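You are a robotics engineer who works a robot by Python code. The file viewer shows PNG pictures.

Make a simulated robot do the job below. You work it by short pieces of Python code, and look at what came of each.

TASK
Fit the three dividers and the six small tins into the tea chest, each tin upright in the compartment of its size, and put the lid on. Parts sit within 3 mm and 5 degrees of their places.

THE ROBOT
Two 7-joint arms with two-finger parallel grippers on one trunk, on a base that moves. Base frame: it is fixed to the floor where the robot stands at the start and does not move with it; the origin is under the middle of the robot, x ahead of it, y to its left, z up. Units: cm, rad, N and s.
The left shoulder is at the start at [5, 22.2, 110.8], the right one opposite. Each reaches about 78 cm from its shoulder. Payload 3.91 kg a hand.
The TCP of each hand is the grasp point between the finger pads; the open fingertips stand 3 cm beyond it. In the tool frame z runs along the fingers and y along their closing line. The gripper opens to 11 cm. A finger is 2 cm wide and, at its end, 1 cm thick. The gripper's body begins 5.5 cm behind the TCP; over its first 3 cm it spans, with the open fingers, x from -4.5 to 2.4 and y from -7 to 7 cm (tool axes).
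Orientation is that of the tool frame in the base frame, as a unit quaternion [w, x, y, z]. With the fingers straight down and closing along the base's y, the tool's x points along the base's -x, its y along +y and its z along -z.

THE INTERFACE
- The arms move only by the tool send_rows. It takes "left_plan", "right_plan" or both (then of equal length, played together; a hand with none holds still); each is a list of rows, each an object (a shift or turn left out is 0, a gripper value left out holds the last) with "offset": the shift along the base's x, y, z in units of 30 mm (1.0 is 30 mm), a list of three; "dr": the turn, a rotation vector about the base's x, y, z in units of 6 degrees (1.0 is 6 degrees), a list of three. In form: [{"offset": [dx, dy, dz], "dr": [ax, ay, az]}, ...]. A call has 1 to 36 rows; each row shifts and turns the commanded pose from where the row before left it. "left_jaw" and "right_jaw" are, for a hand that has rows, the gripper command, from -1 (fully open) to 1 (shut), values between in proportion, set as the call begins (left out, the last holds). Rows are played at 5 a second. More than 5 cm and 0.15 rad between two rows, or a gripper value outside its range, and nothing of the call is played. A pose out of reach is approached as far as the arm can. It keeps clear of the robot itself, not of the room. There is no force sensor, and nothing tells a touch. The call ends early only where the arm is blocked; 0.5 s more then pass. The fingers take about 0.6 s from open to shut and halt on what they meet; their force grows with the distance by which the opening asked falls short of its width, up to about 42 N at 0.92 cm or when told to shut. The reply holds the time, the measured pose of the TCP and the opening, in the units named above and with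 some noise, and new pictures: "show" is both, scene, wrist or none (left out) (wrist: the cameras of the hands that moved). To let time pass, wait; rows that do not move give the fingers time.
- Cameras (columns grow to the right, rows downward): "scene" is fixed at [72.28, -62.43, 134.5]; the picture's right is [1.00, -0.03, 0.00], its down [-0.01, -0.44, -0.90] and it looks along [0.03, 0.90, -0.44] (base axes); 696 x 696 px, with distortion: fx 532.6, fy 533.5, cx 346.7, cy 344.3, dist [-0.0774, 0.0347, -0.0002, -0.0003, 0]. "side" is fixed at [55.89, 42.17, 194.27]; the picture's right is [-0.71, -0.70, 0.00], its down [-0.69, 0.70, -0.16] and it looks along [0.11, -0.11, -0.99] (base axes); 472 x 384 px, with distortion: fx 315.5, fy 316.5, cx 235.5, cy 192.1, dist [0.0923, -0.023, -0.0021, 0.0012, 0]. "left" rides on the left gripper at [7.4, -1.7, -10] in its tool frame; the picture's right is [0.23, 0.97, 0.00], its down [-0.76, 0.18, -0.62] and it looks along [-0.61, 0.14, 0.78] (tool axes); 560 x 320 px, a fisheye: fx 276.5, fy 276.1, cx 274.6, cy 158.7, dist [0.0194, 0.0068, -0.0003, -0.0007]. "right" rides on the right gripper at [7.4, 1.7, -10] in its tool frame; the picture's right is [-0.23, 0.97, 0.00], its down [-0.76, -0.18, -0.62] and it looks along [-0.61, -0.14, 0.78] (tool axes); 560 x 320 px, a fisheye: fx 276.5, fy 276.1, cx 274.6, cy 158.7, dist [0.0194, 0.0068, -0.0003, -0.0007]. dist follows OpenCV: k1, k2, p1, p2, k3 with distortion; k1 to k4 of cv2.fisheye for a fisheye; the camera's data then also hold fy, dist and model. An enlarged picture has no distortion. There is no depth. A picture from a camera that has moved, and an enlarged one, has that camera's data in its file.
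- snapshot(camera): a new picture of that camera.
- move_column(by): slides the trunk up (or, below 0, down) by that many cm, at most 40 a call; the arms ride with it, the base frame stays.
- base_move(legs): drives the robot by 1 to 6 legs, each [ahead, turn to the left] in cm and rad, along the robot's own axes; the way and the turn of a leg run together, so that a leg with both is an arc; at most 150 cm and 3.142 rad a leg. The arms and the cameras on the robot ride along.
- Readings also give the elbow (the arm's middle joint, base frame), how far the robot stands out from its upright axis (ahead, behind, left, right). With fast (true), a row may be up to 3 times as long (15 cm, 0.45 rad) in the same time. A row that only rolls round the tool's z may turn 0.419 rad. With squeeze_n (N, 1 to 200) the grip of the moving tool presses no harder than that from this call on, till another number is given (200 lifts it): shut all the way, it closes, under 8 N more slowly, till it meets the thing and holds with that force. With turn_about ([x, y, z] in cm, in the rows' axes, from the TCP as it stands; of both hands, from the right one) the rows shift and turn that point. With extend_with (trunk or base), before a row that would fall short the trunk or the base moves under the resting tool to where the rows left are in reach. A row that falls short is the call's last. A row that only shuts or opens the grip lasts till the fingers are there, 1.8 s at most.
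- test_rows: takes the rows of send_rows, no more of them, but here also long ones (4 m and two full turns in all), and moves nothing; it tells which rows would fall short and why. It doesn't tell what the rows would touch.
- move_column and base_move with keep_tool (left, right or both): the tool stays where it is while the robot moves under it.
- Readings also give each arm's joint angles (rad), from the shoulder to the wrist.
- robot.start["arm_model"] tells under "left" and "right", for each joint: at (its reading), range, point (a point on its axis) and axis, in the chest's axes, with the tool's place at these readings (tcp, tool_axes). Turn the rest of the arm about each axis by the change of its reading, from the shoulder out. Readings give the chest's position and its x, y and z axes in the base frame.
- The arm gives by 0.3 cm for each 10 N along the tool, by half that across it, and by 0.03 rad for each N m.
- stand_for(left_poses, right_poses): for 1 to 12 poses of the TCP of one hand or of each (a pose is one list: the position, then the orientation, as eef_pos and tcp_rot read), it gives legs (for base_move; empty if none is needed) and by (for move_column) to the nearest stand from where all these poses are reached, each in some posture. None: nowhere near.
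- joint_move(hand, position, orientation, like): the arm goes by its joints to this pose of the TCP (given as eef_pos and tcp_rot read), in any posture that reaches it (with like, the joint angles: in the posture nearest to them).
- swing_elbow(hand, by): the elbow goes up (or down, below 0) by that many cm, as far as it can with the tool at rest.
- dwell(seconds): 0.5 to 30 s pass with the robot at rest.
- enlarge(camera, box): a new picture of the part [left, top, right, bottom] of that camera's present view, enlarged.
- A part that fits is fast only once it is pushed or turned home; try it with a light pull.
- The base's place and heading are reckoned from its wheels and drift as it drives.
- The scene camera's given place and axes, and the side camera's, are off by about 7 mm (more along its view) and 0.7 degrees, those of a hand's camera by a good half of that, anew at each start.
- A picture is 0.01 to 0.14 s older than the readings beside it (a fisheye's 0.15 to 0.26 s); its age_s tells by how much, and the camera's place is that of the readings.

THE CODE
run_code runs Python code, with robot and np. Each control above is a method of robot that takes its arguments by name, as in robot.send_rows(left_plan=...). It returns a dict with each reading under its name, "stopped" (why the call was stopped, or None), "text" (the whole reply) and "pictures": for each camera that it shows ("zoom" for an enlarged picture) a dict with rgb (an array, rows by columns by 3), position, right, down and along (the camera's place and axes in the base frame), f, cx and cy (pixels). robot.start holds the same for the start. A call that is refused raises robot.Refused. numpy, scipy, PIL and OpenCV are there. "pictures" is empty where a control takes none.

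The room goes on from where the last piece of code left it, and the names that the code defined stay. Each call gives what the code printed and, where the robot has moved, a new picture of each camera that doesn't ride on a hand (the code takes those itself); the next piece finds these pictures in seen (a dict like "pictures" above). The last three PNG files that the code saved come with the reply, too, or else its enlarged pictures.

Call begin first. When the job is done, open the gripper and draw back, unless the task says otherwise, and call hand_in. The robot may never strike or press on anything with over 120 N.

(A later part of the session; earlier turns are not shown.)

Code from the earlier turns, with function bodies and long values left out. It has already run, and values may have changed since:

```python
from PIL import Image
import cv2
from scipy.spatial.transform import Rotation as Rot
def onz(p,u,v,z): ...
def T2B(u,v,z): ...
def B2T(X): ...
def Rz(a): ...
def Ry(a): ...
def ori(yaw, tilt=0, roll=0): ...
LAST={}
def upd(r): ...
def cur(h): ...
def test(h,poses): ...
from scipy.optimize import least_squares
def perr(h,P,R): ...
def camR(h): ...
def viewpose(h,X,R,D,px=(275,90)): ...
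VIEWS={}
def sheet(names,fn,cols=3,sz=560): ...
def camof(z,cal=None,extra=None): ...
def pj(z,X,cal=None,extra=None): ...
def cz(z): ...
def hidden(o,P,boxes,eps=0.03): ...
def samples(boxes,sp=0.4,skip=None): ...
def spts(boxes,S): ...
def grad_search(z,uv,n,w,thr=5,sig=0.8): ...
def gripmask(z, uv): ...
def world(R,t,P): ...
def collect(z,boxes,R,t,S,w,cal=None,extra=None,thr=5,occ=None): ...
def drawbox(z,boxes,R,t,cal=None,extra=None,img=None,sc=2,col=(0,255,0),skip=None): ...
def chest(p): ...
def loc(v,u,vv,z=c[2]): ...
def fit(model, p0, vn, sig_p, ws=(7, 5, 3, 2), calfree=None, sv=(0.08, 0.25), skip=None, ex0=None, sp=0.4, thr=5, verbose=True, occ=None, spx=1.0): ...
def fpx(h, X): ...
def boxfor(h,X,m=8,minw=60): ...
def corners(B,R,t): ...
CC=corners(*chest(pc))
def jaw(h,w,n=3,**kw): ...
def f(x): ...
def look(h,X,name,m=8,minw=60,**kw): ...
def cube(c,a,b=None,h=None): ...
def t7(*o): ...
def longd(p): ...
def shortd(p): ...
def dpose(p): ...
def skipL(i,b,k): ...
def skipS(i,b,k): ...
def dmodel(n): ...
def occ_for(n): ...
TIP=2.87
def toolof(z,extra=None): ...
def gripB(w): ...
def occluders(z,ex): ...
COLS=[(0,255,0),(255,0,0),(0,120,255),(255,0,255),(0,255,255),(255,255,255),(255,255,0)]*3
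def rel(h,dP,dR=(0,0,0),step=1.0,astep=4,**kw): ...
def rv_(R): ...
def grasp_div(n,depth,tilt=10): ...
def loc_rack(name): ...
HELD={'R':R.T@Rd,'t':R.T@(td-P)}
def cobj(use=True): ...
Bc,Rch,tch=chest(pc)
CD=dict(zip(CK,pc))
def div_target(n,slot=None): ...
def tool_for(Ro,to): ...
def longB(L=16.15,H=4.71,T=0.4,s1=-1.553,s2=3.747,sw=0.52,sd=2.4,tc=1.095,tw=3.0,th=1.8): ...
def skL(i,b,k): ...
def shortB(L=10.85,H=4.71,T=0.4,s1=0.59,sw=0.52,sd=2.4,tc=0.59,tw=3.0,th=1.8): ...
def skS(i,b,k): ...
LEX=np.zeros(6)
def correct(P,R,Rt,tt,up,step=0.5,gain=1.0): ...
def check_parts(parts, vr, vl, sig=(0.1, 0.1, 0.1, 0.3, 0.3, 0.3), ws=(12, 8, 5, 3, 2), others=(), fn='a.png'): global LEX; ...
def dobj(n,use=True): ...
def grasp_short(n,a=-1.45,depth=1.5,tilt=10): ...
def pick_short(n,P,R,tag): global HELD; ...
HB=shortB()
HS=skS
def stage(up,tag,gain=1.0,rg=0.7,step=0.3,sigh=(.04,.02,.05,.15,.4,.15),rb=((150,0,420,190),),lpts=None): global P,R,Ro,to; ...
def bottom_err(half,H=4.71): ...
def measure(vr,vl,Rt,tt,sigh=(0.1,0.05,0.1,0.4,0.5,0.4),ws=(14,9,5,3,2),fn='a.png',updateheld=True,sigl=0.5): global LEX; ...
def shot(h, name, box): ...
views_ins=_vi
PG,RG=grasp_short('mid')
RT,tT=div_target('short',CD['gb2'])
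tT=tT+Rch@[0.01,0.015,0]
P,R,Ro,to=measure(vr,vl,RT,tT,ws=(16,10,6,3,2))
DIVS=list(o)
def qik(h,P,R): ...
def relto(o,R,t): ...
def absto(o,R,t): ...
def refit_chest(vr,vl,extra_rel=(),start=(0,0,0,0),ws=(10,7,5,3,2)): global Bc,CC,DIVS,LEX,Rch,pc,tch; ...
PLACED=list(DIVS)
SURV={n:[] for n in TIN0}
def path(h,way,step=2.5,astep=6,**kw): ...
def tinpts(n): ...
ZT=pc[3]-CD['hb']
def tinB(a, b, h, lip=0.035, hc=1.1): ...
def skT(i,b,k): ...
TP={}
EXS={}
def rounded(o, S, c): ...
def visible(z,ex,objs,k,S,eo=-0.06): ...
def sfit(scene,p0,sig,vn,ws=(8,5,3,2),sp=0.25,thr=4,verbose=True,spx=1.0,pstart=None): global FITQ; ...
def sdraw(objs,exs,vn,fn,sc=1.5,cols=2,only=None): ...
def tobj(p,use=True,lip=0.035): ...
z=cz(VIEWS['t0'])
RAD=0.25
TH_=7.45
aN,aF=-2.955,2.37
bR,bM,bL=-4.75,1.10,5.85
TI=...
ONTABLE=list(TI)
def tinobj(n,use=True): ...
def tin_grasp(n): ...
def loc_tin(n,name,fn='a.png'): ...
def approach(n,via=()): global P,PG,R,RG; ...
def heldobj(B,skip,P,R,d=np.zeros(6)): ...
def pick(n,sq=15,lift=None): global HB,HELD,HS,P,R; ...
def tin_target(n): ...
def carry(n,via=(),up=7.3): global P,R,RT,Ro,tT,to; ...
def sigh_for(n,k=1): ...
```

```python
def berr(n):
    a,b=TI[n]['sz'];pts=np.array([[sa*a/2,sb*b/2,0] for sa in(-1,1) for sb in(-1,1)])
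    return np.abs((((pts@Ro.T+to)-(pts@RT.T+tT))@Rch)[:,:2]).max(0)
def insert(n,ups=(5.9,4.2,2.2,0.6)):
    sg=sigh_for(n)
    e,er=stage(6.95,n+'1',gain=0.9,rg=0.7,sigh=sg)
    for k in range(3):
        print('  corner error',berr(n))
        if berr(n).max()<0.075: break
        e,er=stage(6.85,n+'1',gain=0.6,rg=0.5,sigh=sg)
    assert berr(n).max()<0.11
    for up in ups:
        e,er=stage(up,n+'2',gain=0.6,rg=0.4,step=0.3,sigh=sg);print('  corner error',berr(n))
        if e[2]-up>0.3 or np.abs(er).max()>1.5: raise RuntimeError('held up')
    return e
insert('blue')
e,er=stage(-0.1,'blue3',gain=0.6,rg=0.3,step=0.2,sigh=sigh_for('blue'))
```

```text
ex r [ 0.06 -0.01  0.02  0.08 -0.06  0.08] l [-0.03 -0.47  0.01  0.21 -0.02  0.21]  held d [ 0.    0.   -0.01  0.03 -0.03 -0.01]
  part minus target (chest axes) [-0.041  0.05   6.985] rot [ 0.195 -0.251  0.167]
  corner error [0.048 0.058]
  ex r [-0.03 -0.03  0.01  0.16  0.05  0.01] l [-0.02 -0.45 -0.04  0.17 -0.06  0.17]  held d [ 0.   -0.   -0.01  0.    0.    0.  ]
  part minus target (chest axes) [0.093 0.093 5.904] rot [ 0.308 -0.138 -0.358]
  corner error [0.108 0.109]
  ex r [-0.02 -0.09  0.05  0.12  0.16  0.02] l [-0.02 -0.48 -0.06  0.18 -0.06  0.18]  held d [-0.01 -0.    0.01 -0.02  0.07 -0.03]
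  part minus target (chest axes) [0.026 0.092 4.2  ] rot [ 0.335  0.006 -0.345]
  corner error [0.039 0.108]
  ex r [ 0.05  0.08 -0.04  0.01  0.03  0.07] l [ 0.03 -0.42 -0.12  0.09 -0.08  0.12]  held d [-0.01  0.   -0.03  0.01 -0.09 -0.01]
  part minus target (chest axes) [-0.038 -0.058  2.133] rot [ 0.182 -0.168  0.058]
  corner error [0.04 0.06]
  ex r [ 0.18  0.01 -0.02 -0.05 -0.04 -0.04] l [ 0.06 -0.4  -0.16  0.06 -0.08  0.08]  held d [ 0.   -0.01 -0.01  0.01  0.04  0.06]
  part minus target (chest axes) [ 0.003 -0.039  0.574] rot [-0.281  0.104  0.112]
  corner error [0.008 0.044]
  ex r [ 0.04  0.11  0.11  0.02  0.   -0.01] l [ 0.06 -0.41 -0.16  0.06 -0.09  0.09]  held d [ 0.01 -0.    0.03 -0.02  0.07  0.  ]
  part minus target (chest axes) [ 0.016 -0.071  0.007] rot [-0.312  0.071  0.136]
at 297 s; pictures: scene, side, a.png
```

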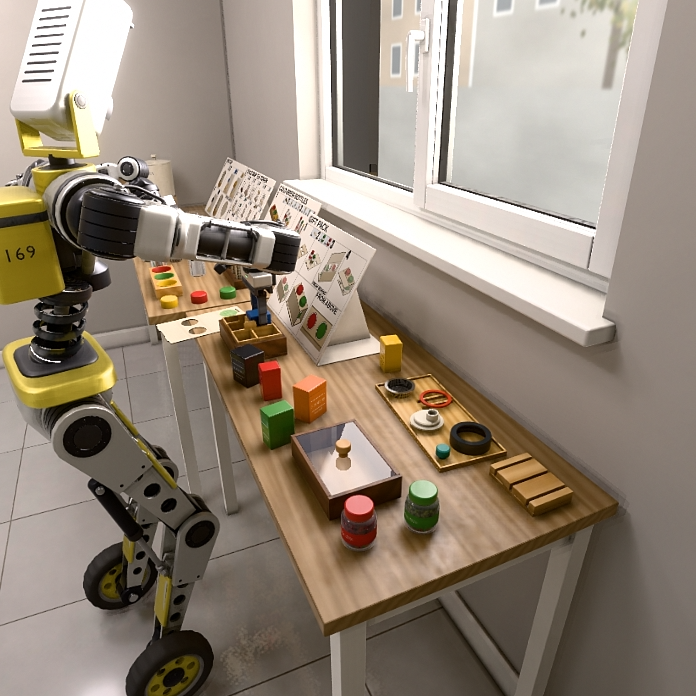

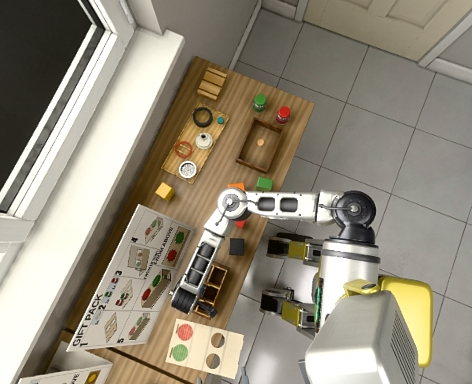

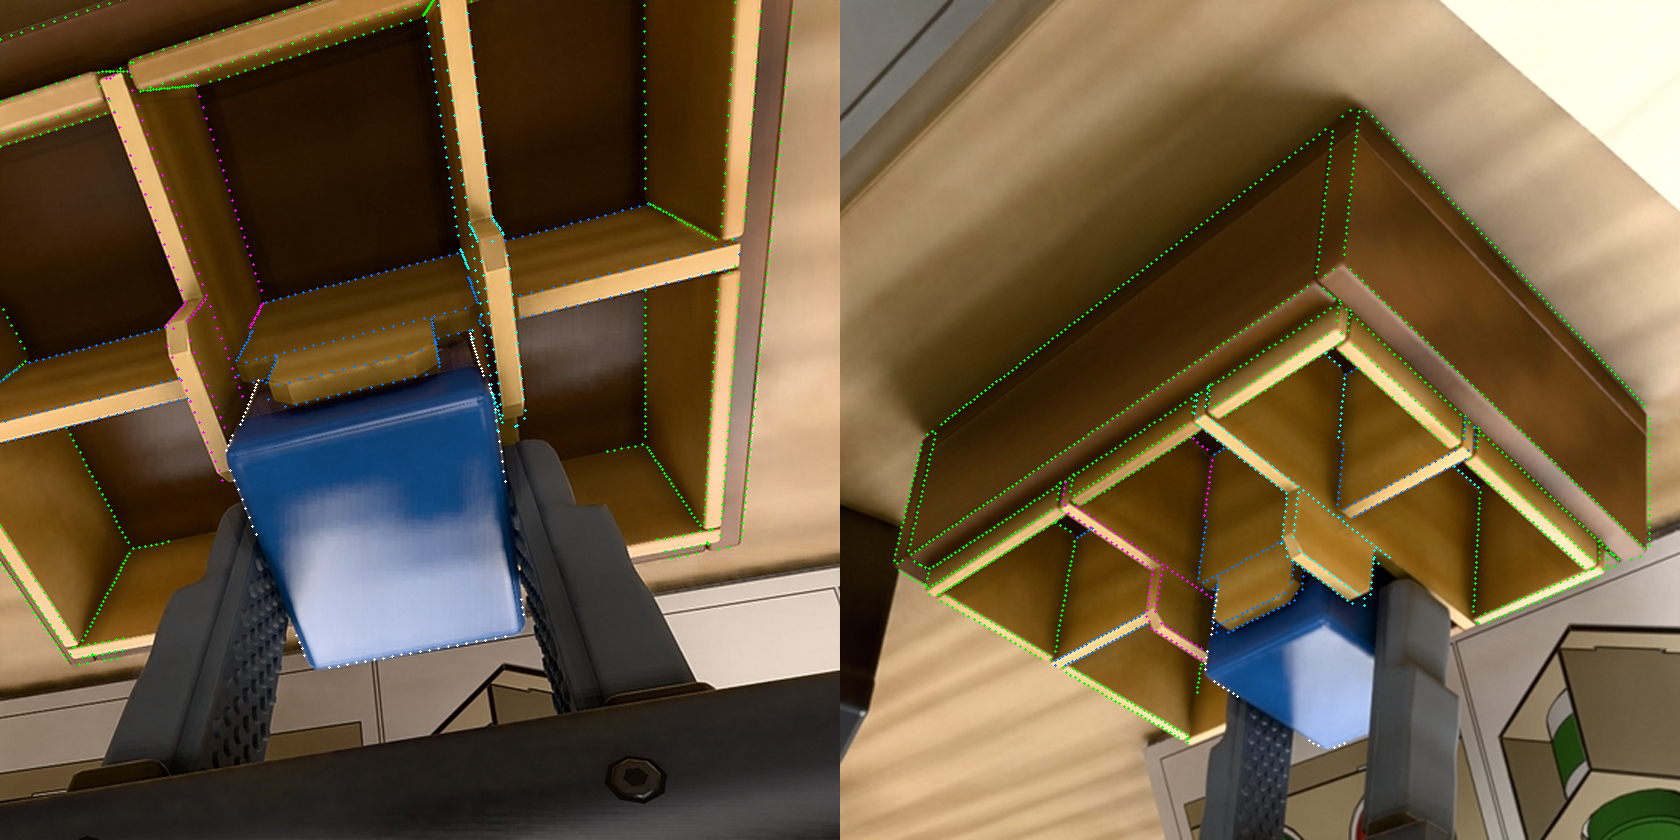

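```python
INCHEST={}
def release(n,extra=1.0):
    global PLACED
    print('open',jaw('right',TI[n]['w']+extra,n=3))
    rel('right',[0,0,3.5],step=0.7);rel('right',[0,0,96-cur('right')[0][2]],step=2)
    look('right',np.vstack([CC,CC+[0,0,2.5]]),n+'_kr',m=4);look('left',np.vstack([CC,CC+[0,0,2.5]]),n+'_kl',m=4)
    vr,vl=[n+'_kr'],[n+'_kl'];Rt,tt=tin_target(n)
    def sc(p):
        d=p[12:]
        return [cobj(),(TI[n]['B'],Rot.from_rotvec(np.radians(Rch@d[3:])).as_matrix()@Rt,tt+Rch@d[:3],skT,True,RAD)]+PLACED,{vr[0]:p[:6],vl[0]:p[6:12]}
    p,sd=sfit(sc,np.r_[np.zeros(6),LEX,np.zeros(6)],[.2]*3+[.3]*3+[.4]*6+[.2,.2,.3,.1,.1,2],vr+vl,ws=(12,8,5,3,2),verbose=False)
    objs,ex=sc(p);sdraw(objs,ex,vr+vl,'b.png');print(n,'placed, off by',p[12:],'sd',sd[12:],'ex',p[:6].round(2))
    INCHEST[n]=objs[1];PLACED=PLACED+[objs[1]]
release('blue')
approach('black',[(T2B(11,70,96),ori(80))])
```

```text
open 5.55
blue placed, off by [-0.082  0.033  0.195 -0.005 -0.005 -1.146] sd [0.026 0.02  0.031 0.099 0.1   0.404] ex [ 0.07  0.01  0.03 -0.03 -0.01  0.06]
every row is in reach
right at T [ 5.899 63.558 87.84 ] err [ 0.213 -0.206  0.145] [ 0.047  0.105 -0.042] w 6.97 q [1.262, 0.637, -1.681, 2.169, 1.199, -1.478, -0.098] elb [ 11.  35. 110.]
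  fit [('black_h', 0, 269, 0.31)]
  extra [-0.069 -0.163  0.085 -0.018  0.009 -0.123] sd [0.038 0.037 0.025 0.107 0.103 0.119]
to go (tool axes) [-0.049 -0.087  3.506] [ 0.225  0.142 -0.008]
at 308 s; pictures: scene, side, b.png, a.png
```

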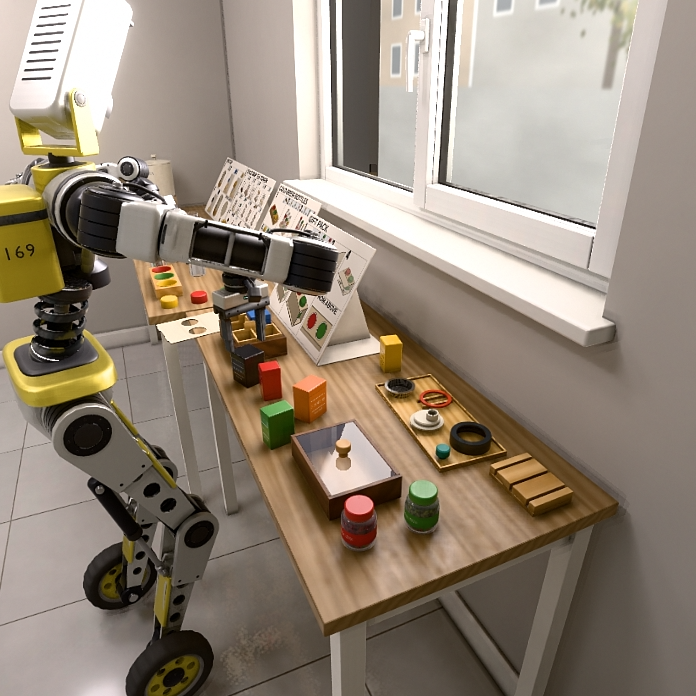

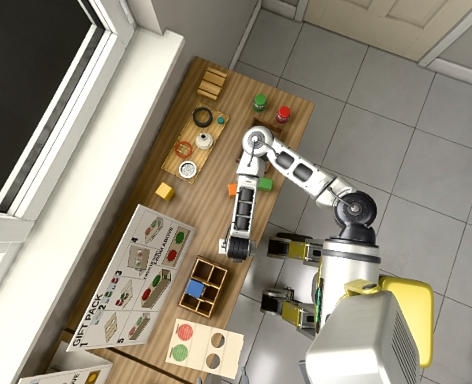

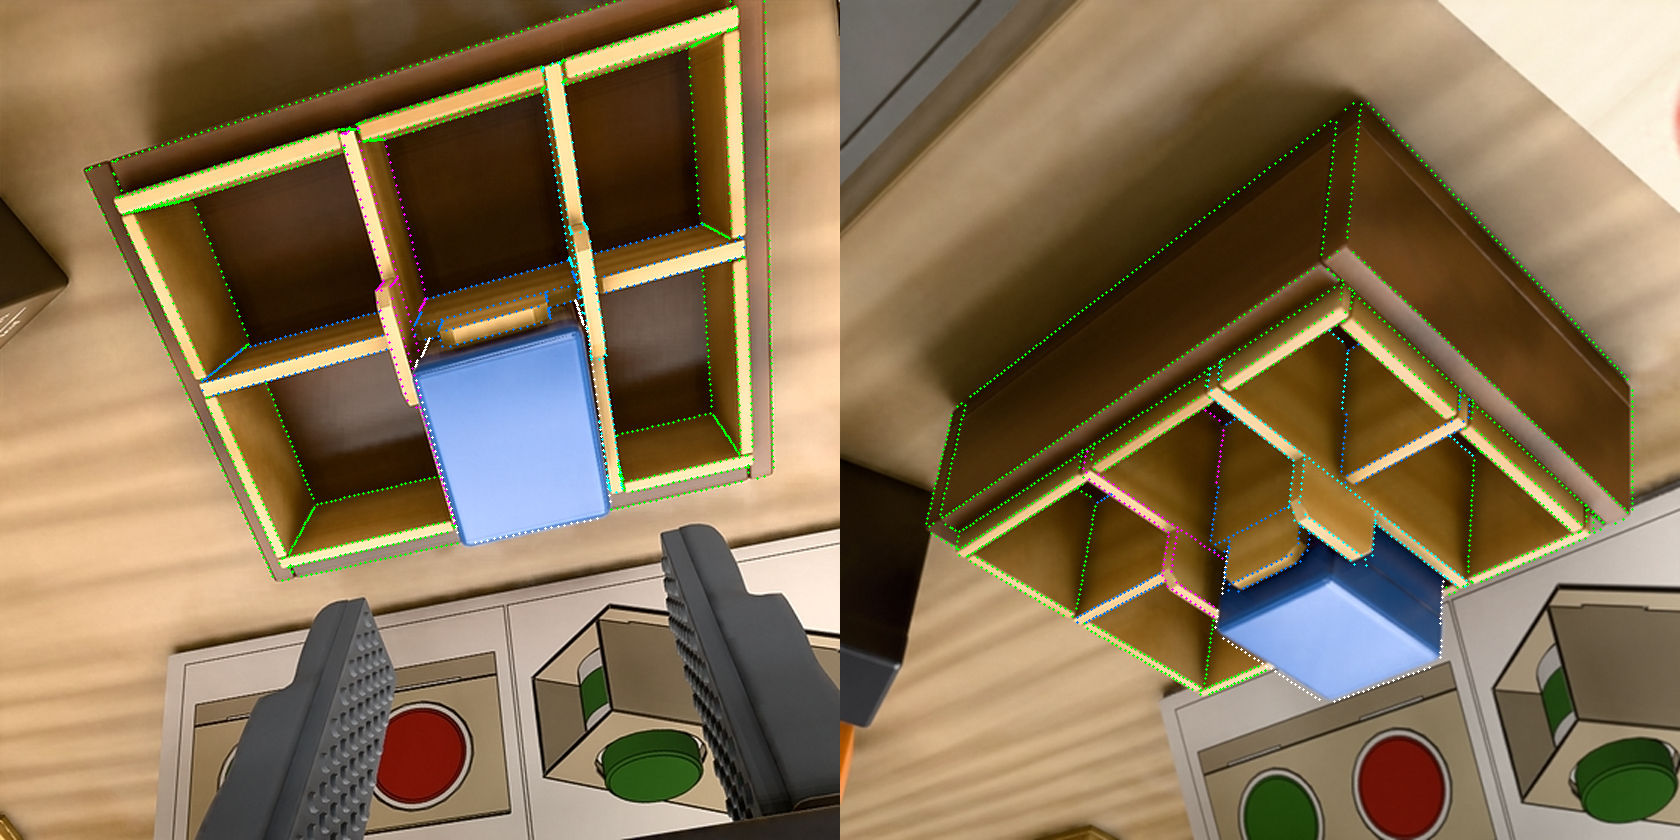

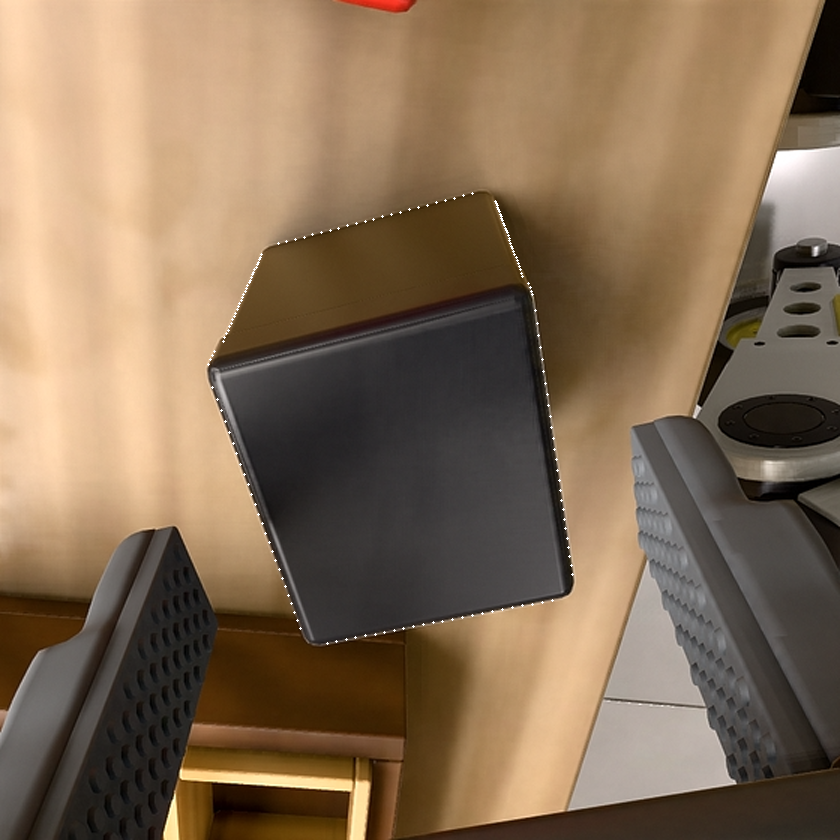

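```python
Rt,tt=tin_target('blue');INCHEST['blue']=(TI['blue']['B'],Rt,tt+Rch@[0.0,-0.05,0],skT,False,RAD);PLACED=list(DIVS)+[INCHEST['blue']]
pick('black')
carry('black')
```

```text
fit [('black_g', 0, 269, 0.3)]
  extra [ 0.113 -0.142 -0.047  0.005 -0.049 -0.144] sd [0.031 0.029 0.02  0.103 0.099 0.111]
to go (tool axes) [-0.026 -0.037 -0.004] [0.272 0.178 0.116]
width 5.26 of 5.2
lifted, width 5.26 [-0.073  0.     8.316]
every row is in reach
right at T [13.7   75.765 93.72 ] err [ 0.031 -0.148 -0.043] [0.052 0.193 0.023] w 5.26 q [1.398, 0.25, -1.538, 1.623, 1.4, -1.578, 0.035] elb [ 13.  47. 113.]
  ex r [ 0.04 -0.02  0.01  0.   -0.02 -0.  ] l [-0.03 -0.47  0.04  0.23  0.02  0.21]  held d [ 0.02 -0.   -0.07 -0.23  0.02  0.1 ]
  part minus target (chest axes) [0.195 0.046 8.221] rot [-0.301 -0.139  0.094]
at 319 s; pictures: scene, side, a.png
```

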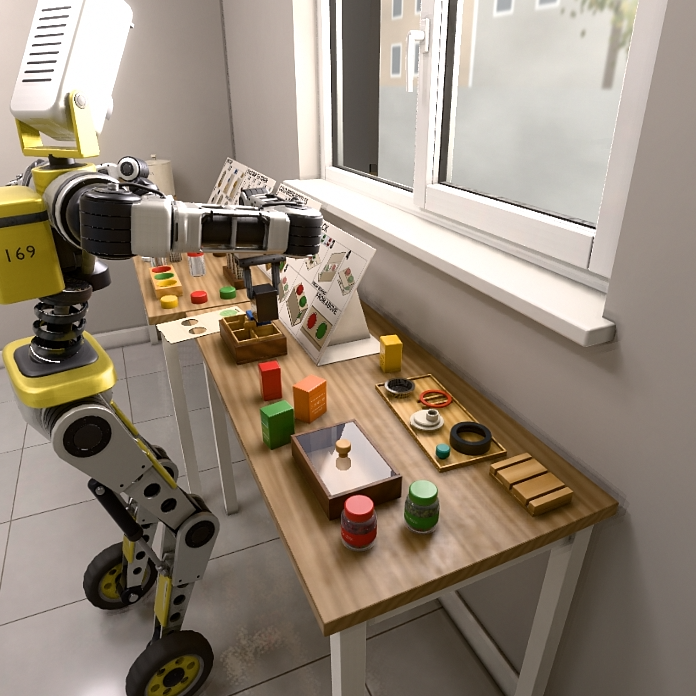

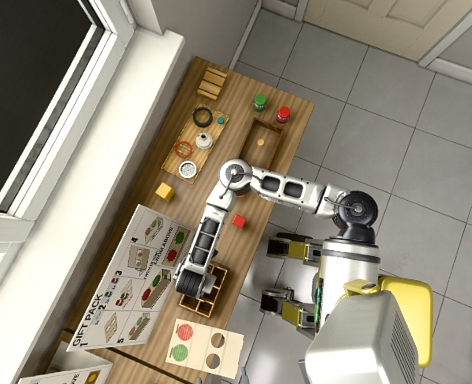

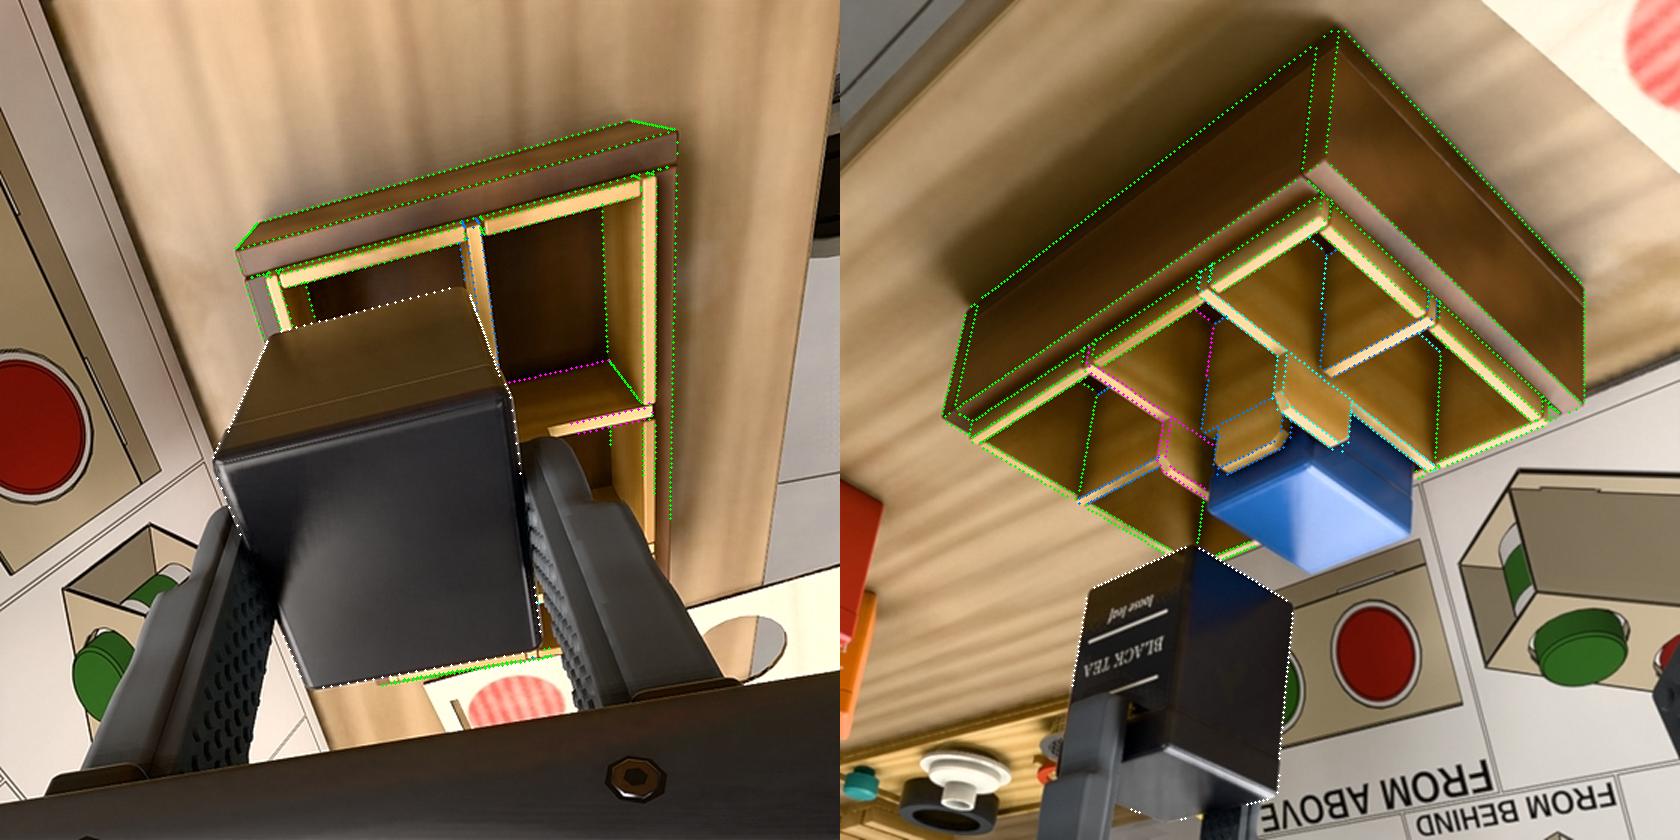

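```python
insert('black')
e,er=stage(-0.1,'black3',gain=0.6,rg=0.3,step=0.2,sigh=sigh_for('black'))
```

```text
ex r [ 0.05  0.13  0.04 -0.12 -0.01 -0.01] l [-0.03 -0.47  0.03  0.22  0.01  0.21]  held d [ 0.    0.   -0.01  0.08 -0.06  0.06]
  part minus target (chest axes) [-0.039  0.021  6.997] rot [-0.275 -0.21   0.161]
  corner error [0.047 0.028]
  ex r [ 0.1  -0.01 -0.1   0.09  0.    0.02] l [-0.01 -0.48 -0.03  0.19 -0.03  0.19]  held d [ 0.    0.   -0.01  0.03 -0.01  0.05]
  part minus target (chest axes) [-0.002  0.007  5.967] rot [ 0.156 -0.125  0.203]
  corner error [0.012 0.016]
  ex r [ 0.01  0.01 -0.06 -0.04 -0.16 -0.02] l [ 0.   -0.43 -0.11  0.12 -0.1   0.14]  held d [-0.    0.    0.02  0.    0.   -0.  ]
  part minus target (chest axes) [-0.033 -0.037  4.165] rot [ 0.097 -0.218  0.198]
  corner error [0.043 0.046]
  ex r [ 0.07  0.04  0.08  0.02 -0.17 -0.09] l [-0.03 -0.42 -0.11  0.11 -0.14  0.15]  held d [-0.01 -0.    0.    0.01  0.03 -0.  ]
  part minus target (chest axes) [0.032 0.084 2.25 ] rot [ 0.077 -0.177  0.196]
  corner error [0.041 0.093]
  ex r [ 0.02  0.09 -0.02 -0.09 -0.08 -0.01] l [-0.02 -0.41 -0.13  0.1  -0.15  0.13]  held d [-0.01  0.01  0.02 -0.04 -0.01 -0.01]
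  part minus target (chest axes) [-0.001  0.014  0.58 ] rot [-0.013 -0.089  0.204]
  corner error [0.012 0.024]
  ex r [-0.04  0.    0.01 -0.03 -0.09  0.09] l [-0.01 -0.42 -0.16  0.09 -0.16  0.11]  held d [-0.   -0.    0.01  0.03 -0.02 -0.  ]
  part minus target (chest axes) [0.025 0.018 0.012] rot [ 0.003 -0.041  0.213]
at 331 s; pictures: scene, side, a.png
```

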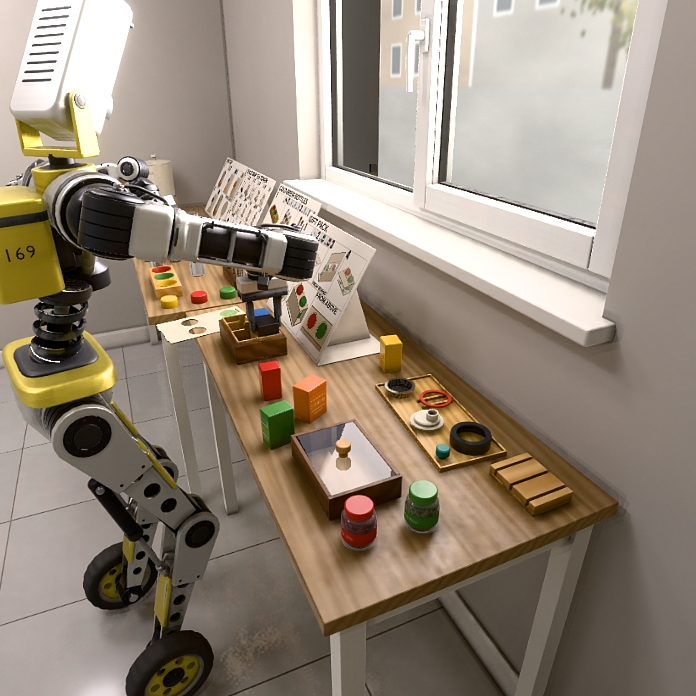

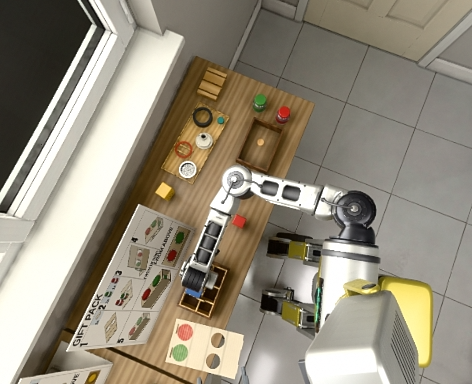

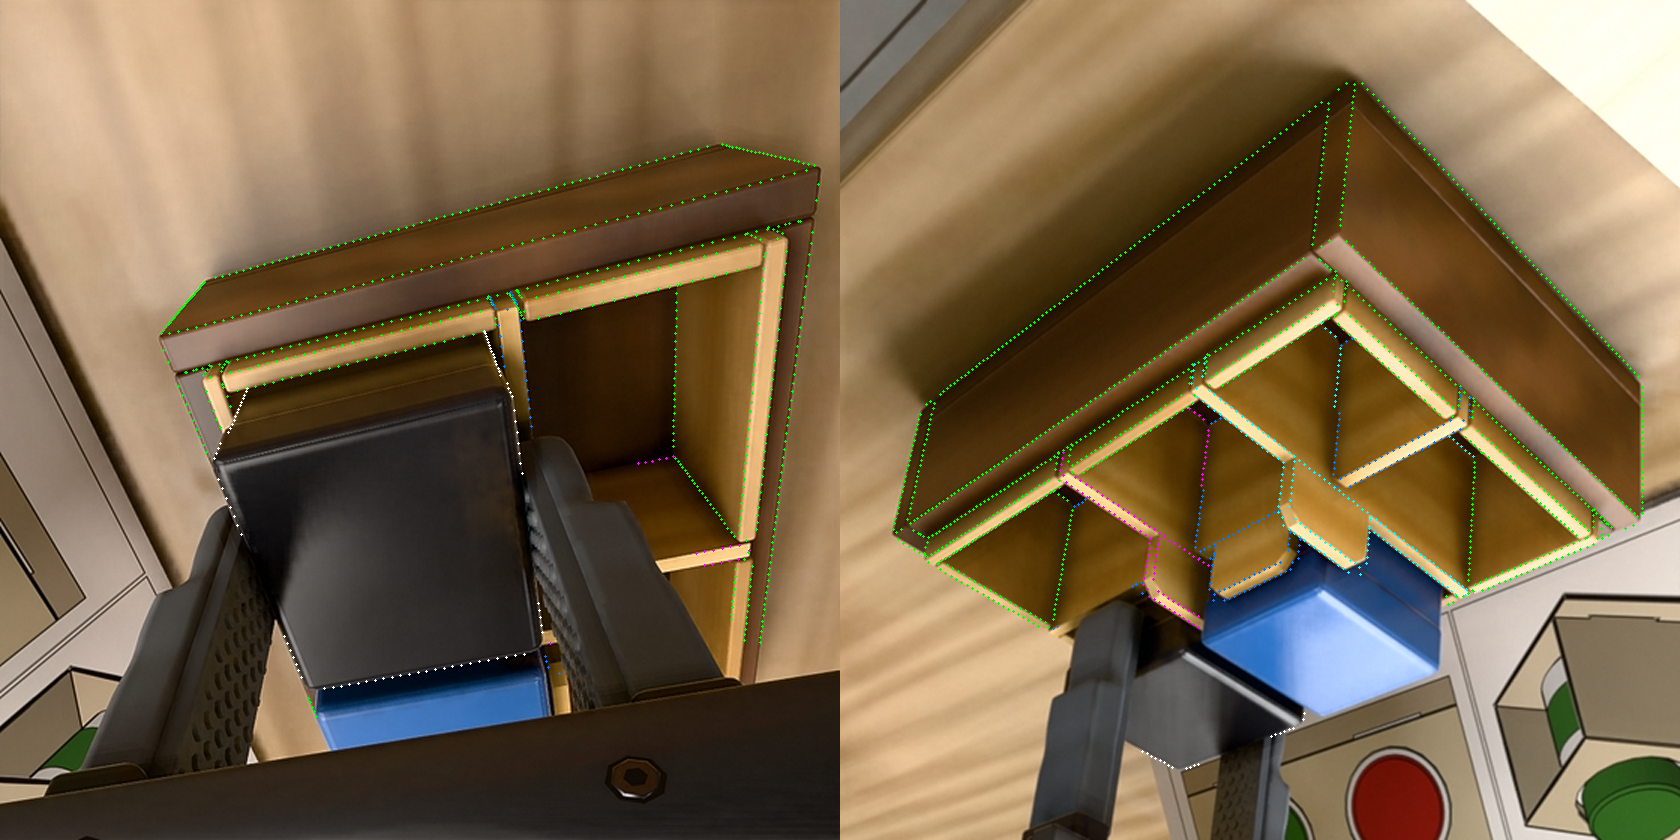

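```python
def check_tins(ns,vr,vl,fn='b.png',sz=0.15):
    vn=vr+vl;k=6*len(vn)
    others=[INCHEST[m][:4]+(False,RAD) for m in INCHEST if m not in ns]
    def sc(p,use=True):
        objs=[cobj()]
        for i,n in enumerate(ns):
            Rt,tt=tin_target(n);d=p[k+6*i:k+6*i+6]
            objs.append((TI[n]['B'],Rot.from_rotvec(np.radians(Rch@d[3:])).as_matrix()@Rt,tt+Rch@d[:3],skT,use,RAD))
        return objs+list(DIVS)+others,{v:p[6*i:6*i+6] for i,v in enumerate(vn)}
    p0=np.r_[np.zeros(6*len(vr)),np.tile(LEX,len(vl)),np.zeros(6*len(ns))];sig=([.2]*3+[.3]*3)*len(vr)+[.4]*6*len(vl)+[.2,.2,sz,.1,.1,2]*len(ns)
    p,sd=sfit(lambda p:sc(p,False),p0,sig,vn,ws=(12,7,4),verbose=False)
    p,sd=sfit(sc,p0,sig,vn,ws=(5,4,3,2),verbose=False,pstart=p)
    objs,ex=sc(p);sdraw(objs,ex,vn,fn)
    for i,n in enumerate(ns):
        print(n,'off by',p[k+6*i:k+6*i+6].round(2),'sd',sd[k+6*i:k+6*i+6].round(2));INCHEST[n]=objs[1+i][:4]+(False,RAD)
def release(n,extra=1.0):
    global PLACED
    print('open',jaw('right',TI[n]['w']+extra,n=3))
    rel('right',[0,0,3.5],step=0.7);rel('right',[0,0,96-cur('right')[0][2]],step=2)
    look('right',np.vstack([CC,CC+[0,0,2.5]]),n+'_kr',m=4);look('left',np.vstack([CC,CC+[0,0,2.5]]),n+'_kl',m=4)
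    check_tins([m for m in INCHEST if m!=n]+[n],[n+'_kr'],[n+'_kl']);PLACED=list(DIVS)+list(INCHEST.values())
release('black')
approach('green',[(T2B(12,55,95),ori(118))])
```

```text
open 6.17
blue off by [ 0.04 -0.04  0.02  0.01 -0.01 -0.05] sd [0.02 0.02 0.02 0.1  0.1  0.43]
black off by [ 0.04  0.05  0.    0.01 -0.    0.29] sd [0.02 0.02 0.02 0.1  0.1  0.25]
every row is in reach
right at T [ 5.212 38.846 87.87 ] err [0.082 0.07  0.115] [ 0.211  0.146 -0.426] w 6.98 q [1.147, 1.642, -1.658, 2.417, 1.19, -1.222, -0.663] elb [ -9.  16. 117.]
  fit [('green_h', 0, 233, 0.22)]
  extra [ 0.045 -0.034  0.048  0.039 -0.069 -0.031] sd [0.038 0.039 0.026 0.11  0.102 0.13 ]
to go (tool axes) [-0.085 -0.102  3.44 ] [ 0.143  0.14  -0.294]
at 342 s; pictures: scene, side, b.png, a.png
```

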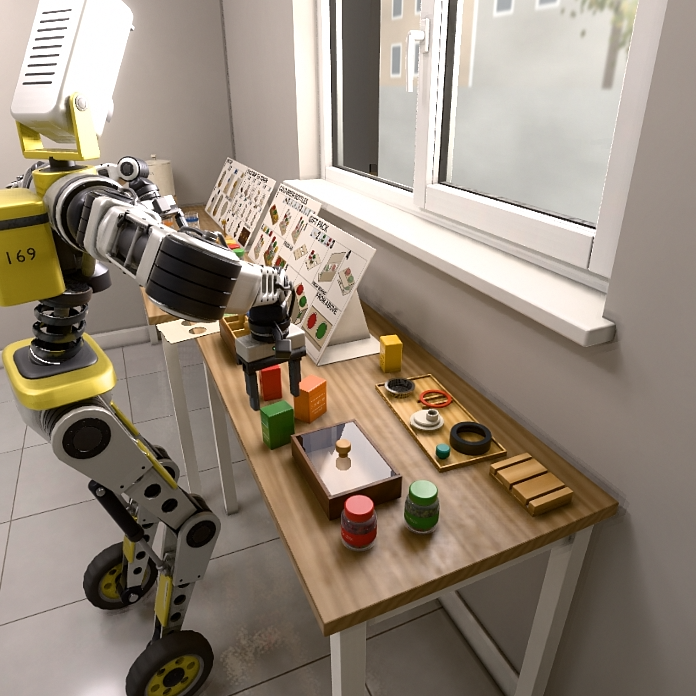

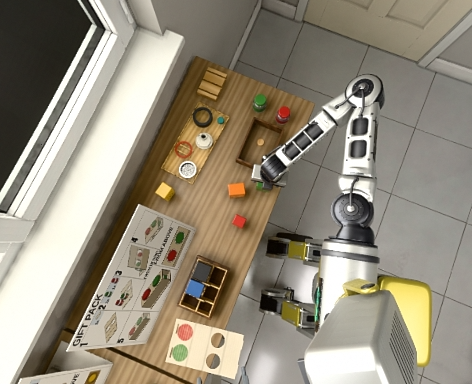

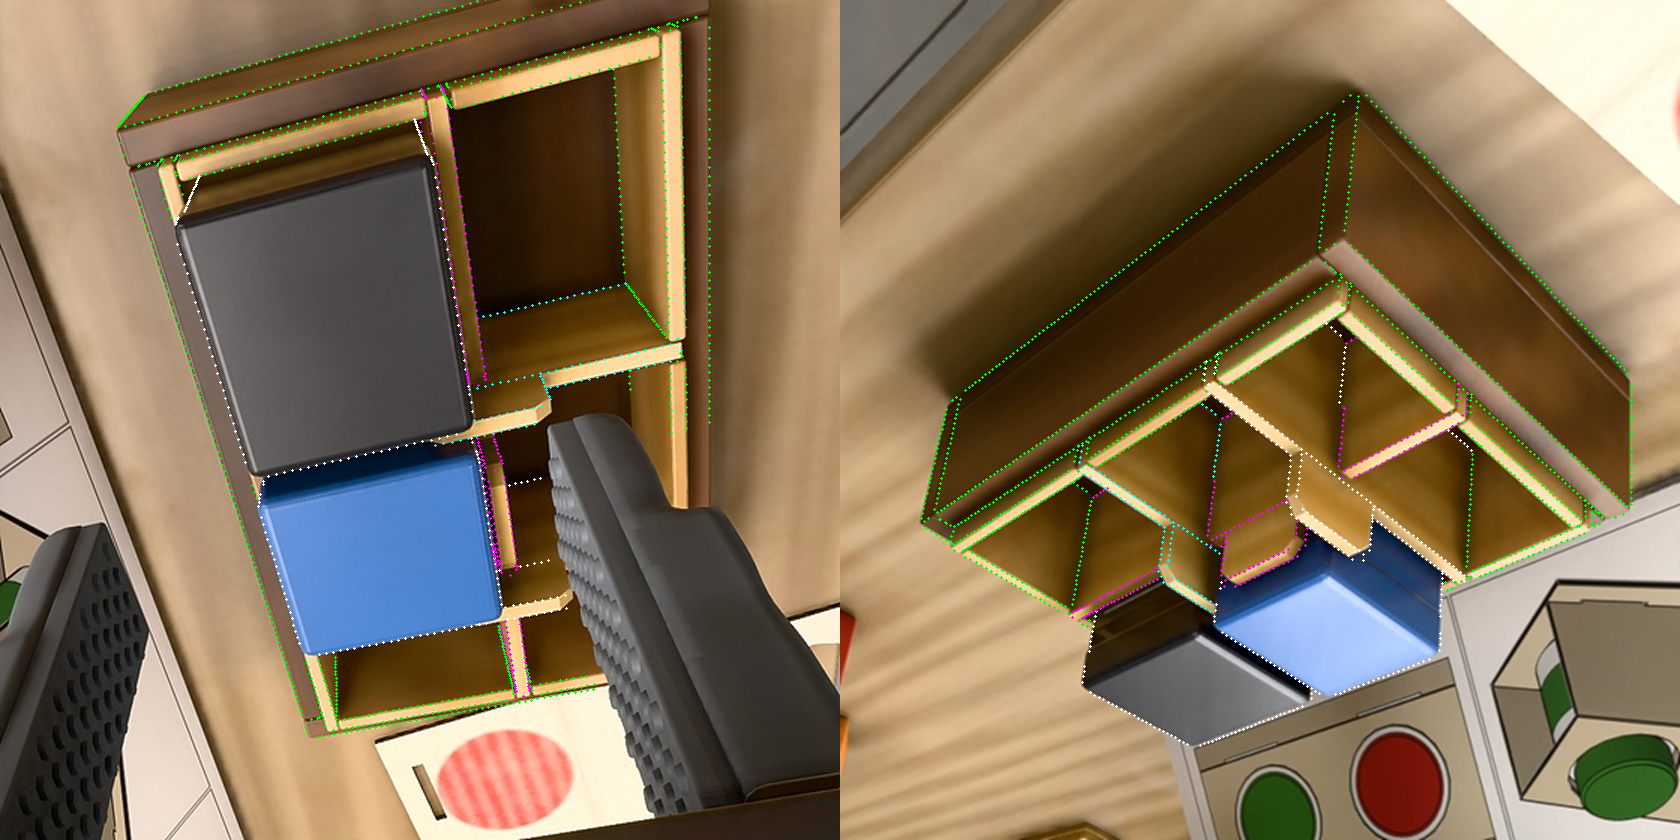

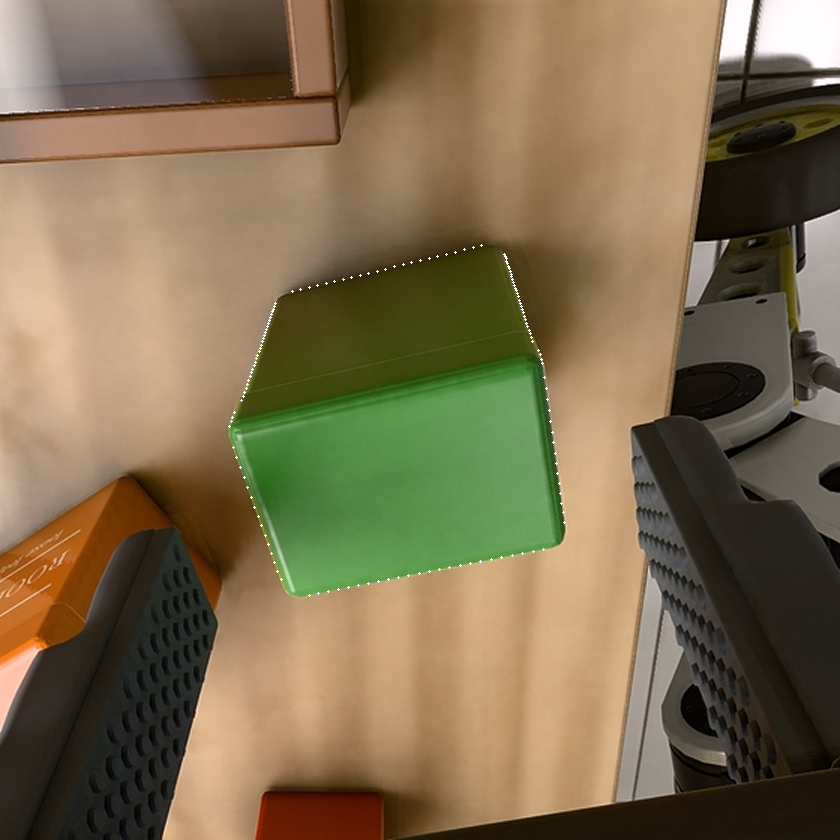

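```python
pick('green',lift=94)
carry('green',[(T2B(10,42,97),ori(120)),(T2B(12,62,98),ori(115))])
```

```text
fit [('green_g', 0, 233, 0.21)]
  extra [-0.077 -0.011  0.136  0.107  0.041 -0.046] sd [0.032 0.033 0.02  0.119 0.1   0.131]
to go (tool axes) [ 0.025 -0.03   0.063] [ 0.154 -0.23  -0.066]
width 5.24 of 5.2
lifted, width 5.24 [0.124 0.    8.383]
every row is in reach
right at T [13.413 86.267 93.81 ] err [-0.017  0.098 -0.066] [ 0.312  0.063 -0.136] w 5.24 q [1.367, -0.126, -1.47, 1.161, 1.335, -1.609, -0.068] elb [ 10.  58. 112.]
  ex r [-0.03  0.02 -0.04 -0.09 -0.02 -0.05] l [-0.02 -0.42 -0.07  0.12 -0.08  0.16]  held d [ 0.02  0.04 -0.04  0.04 -0.03  0.02]
  part minus target (chest axes) [ 0.078 -0.12   8.249] rot [-0.267  0.073  0.218]
at 358 s; pictures: scene, side, a.png
```

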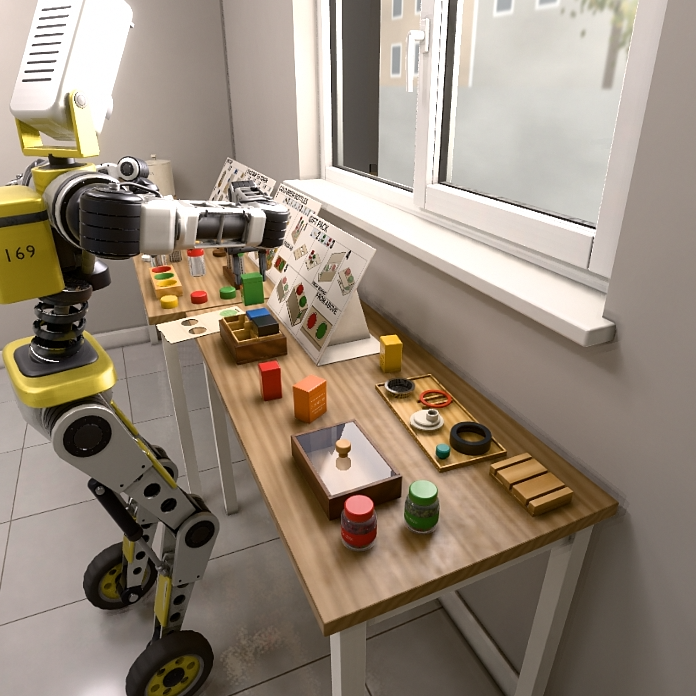

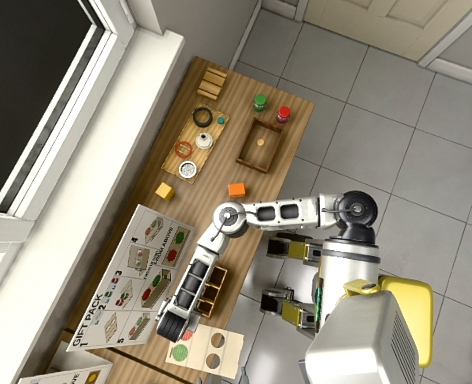

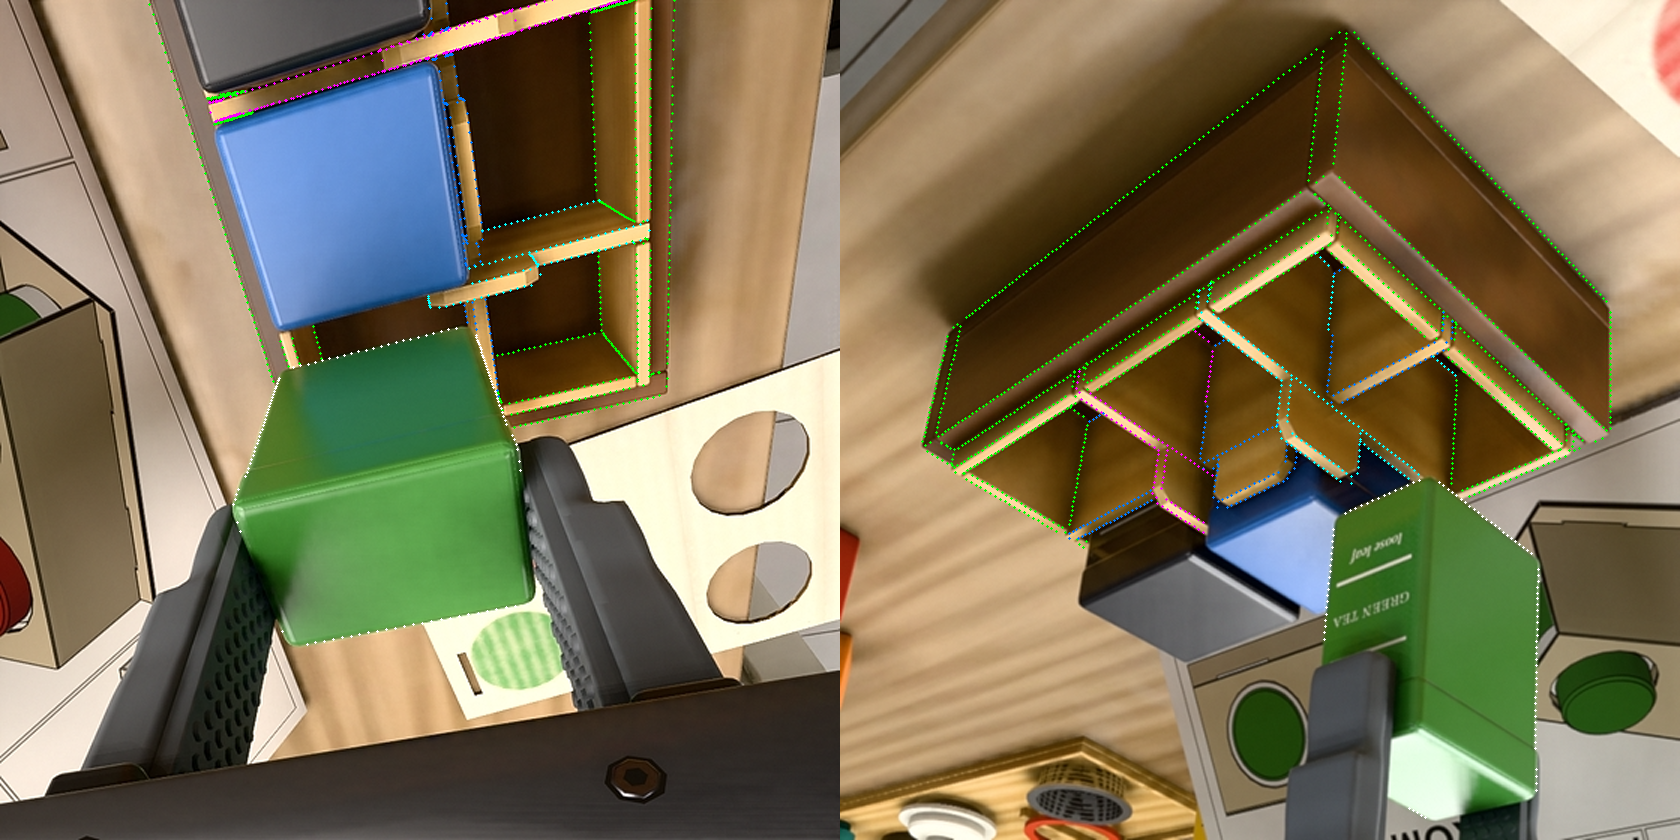

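```python
insert('green')
e,er=stage(-0.1,'green3',gain=0.6,rg=0.3,step=0.2,sigh=sigh_for('green'))
assert abs(e[2])<0.15
release('green')
approach('orange',[(T2B(12,62,96),ori(40))])
```

```text
ex r [ 0.04  0.04  0.04 -0.11 -0.02  0.06] l [ 0.05 -0.39 -0.16  0.03 -0.1   0.09]  held d [ 0.01  0.   -0.01 -0.03 -0.02  0.04]
  part minus target (chest axes) [-0.029  0.034  6.949] rot [-0.119 -0.063 -0.002]
  corner error [0.029 0.034]
  ex r [-0.    0.2  -0.05 -0.06 -0.09  0.01] l [ 0.05 -0.39 -0.17  0.03 -0.11  0.08]  held d [ 0.   -0.   -0.   -0.04 -0.02  0.02]
  part minus target (chest axes) [0.006 0.067 5.937] rot [-0.118 -0.106  0.038]
  corner error [0.007 0.068]
  ex r [ 0.01  0.08  0.14 -0.12  0.01  0.01] l [ 0.03 -0.4  -0.18  0.06 -0.14  0.09]  held d [-0.   -0.01  0.01 -0.07 -0.02  0.02]
  part minus target (chest axes) [-0.011  0.047  4.224] rot [-0.223 -0.089  0.051]
  corner error [0.013 0.049]
  ex r [-0.04  0.08 -0.04 -0.14  0.09  0.04] l [ 0.01 -0.41 -0.17  0.08 -0.16  0.1 ]  held d [-0.01 -0.01  0.   -0.07 -0.03  0.01]
  part minus target (chest axes) [ 0.021 -0.012  2.177] rot [-0.339 -0.113  0.074]
  corner error [0.023 0.015]
  ex r [-0.01  0.06 -0.03 -0.    0.01 -0.02] l [ 0.04 -0.39 -0.19  0.02 -0.14  0.09]  held d [-0.   -0.02  0.04  0.09 -0.04 -0.01]
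  part minus target (chest axes) [ 0.023 -0.056  0.651] rot [-0.124 -0.145 -0.033]
  corner error [0.024 0.058]
  ex r [ 0.02  0.11 -0.08 -0.11  0.01  0.03] l [ 0.04 -0.39 -0.19  0.01 -0.13  0.09]  held d [ 0.   -0.01  0.02  0.03 -0.01  0.01]
  part minus target (chest axes) [0.027 0.021 0.022] rot [ 0.164  0.061 -0.006]
open 6.23
blue off by [ 0.03 -0.01  0.05  0.06 -0.02  0.48] sd [0.02 0.01 0.02 0.09 0.1  0.3 ]
black off by [-0.01  0.18  0.09  0.01 -0.01 -0.29] sd [0.04 0.06 0.04 0.1  0.1  0.72]
green off by [ 0.05  0.06 -0.02 -0.01 -0.    0.03] sd [0.02 0.02 0.02 0.1  0.1  0.4 ]
every row is in reach
right at T [13.293 45.288 88.04 ] err [ 0.193  0.139 -0.055] [-0.579  0.078 -0.188] w 7.58 q [0.949, 1.267, -1.29, 2.152, 1.246, -1.398, 2.187] elb [ -0.  20. 112.]
  fit [('orange_h', 0, 249, 0.26)]
  extra [-0.033 -0.092  0.022  0.133 -0.087 -0.031] sd [0.041 0.038 0.024 0.107 0.106 0.127]
to go (tool axes) [-0.033  0.109  3.611] [-0.64   0.088 -0.015]
at 383 s; pictures: scene, side, b.png, a.png
```

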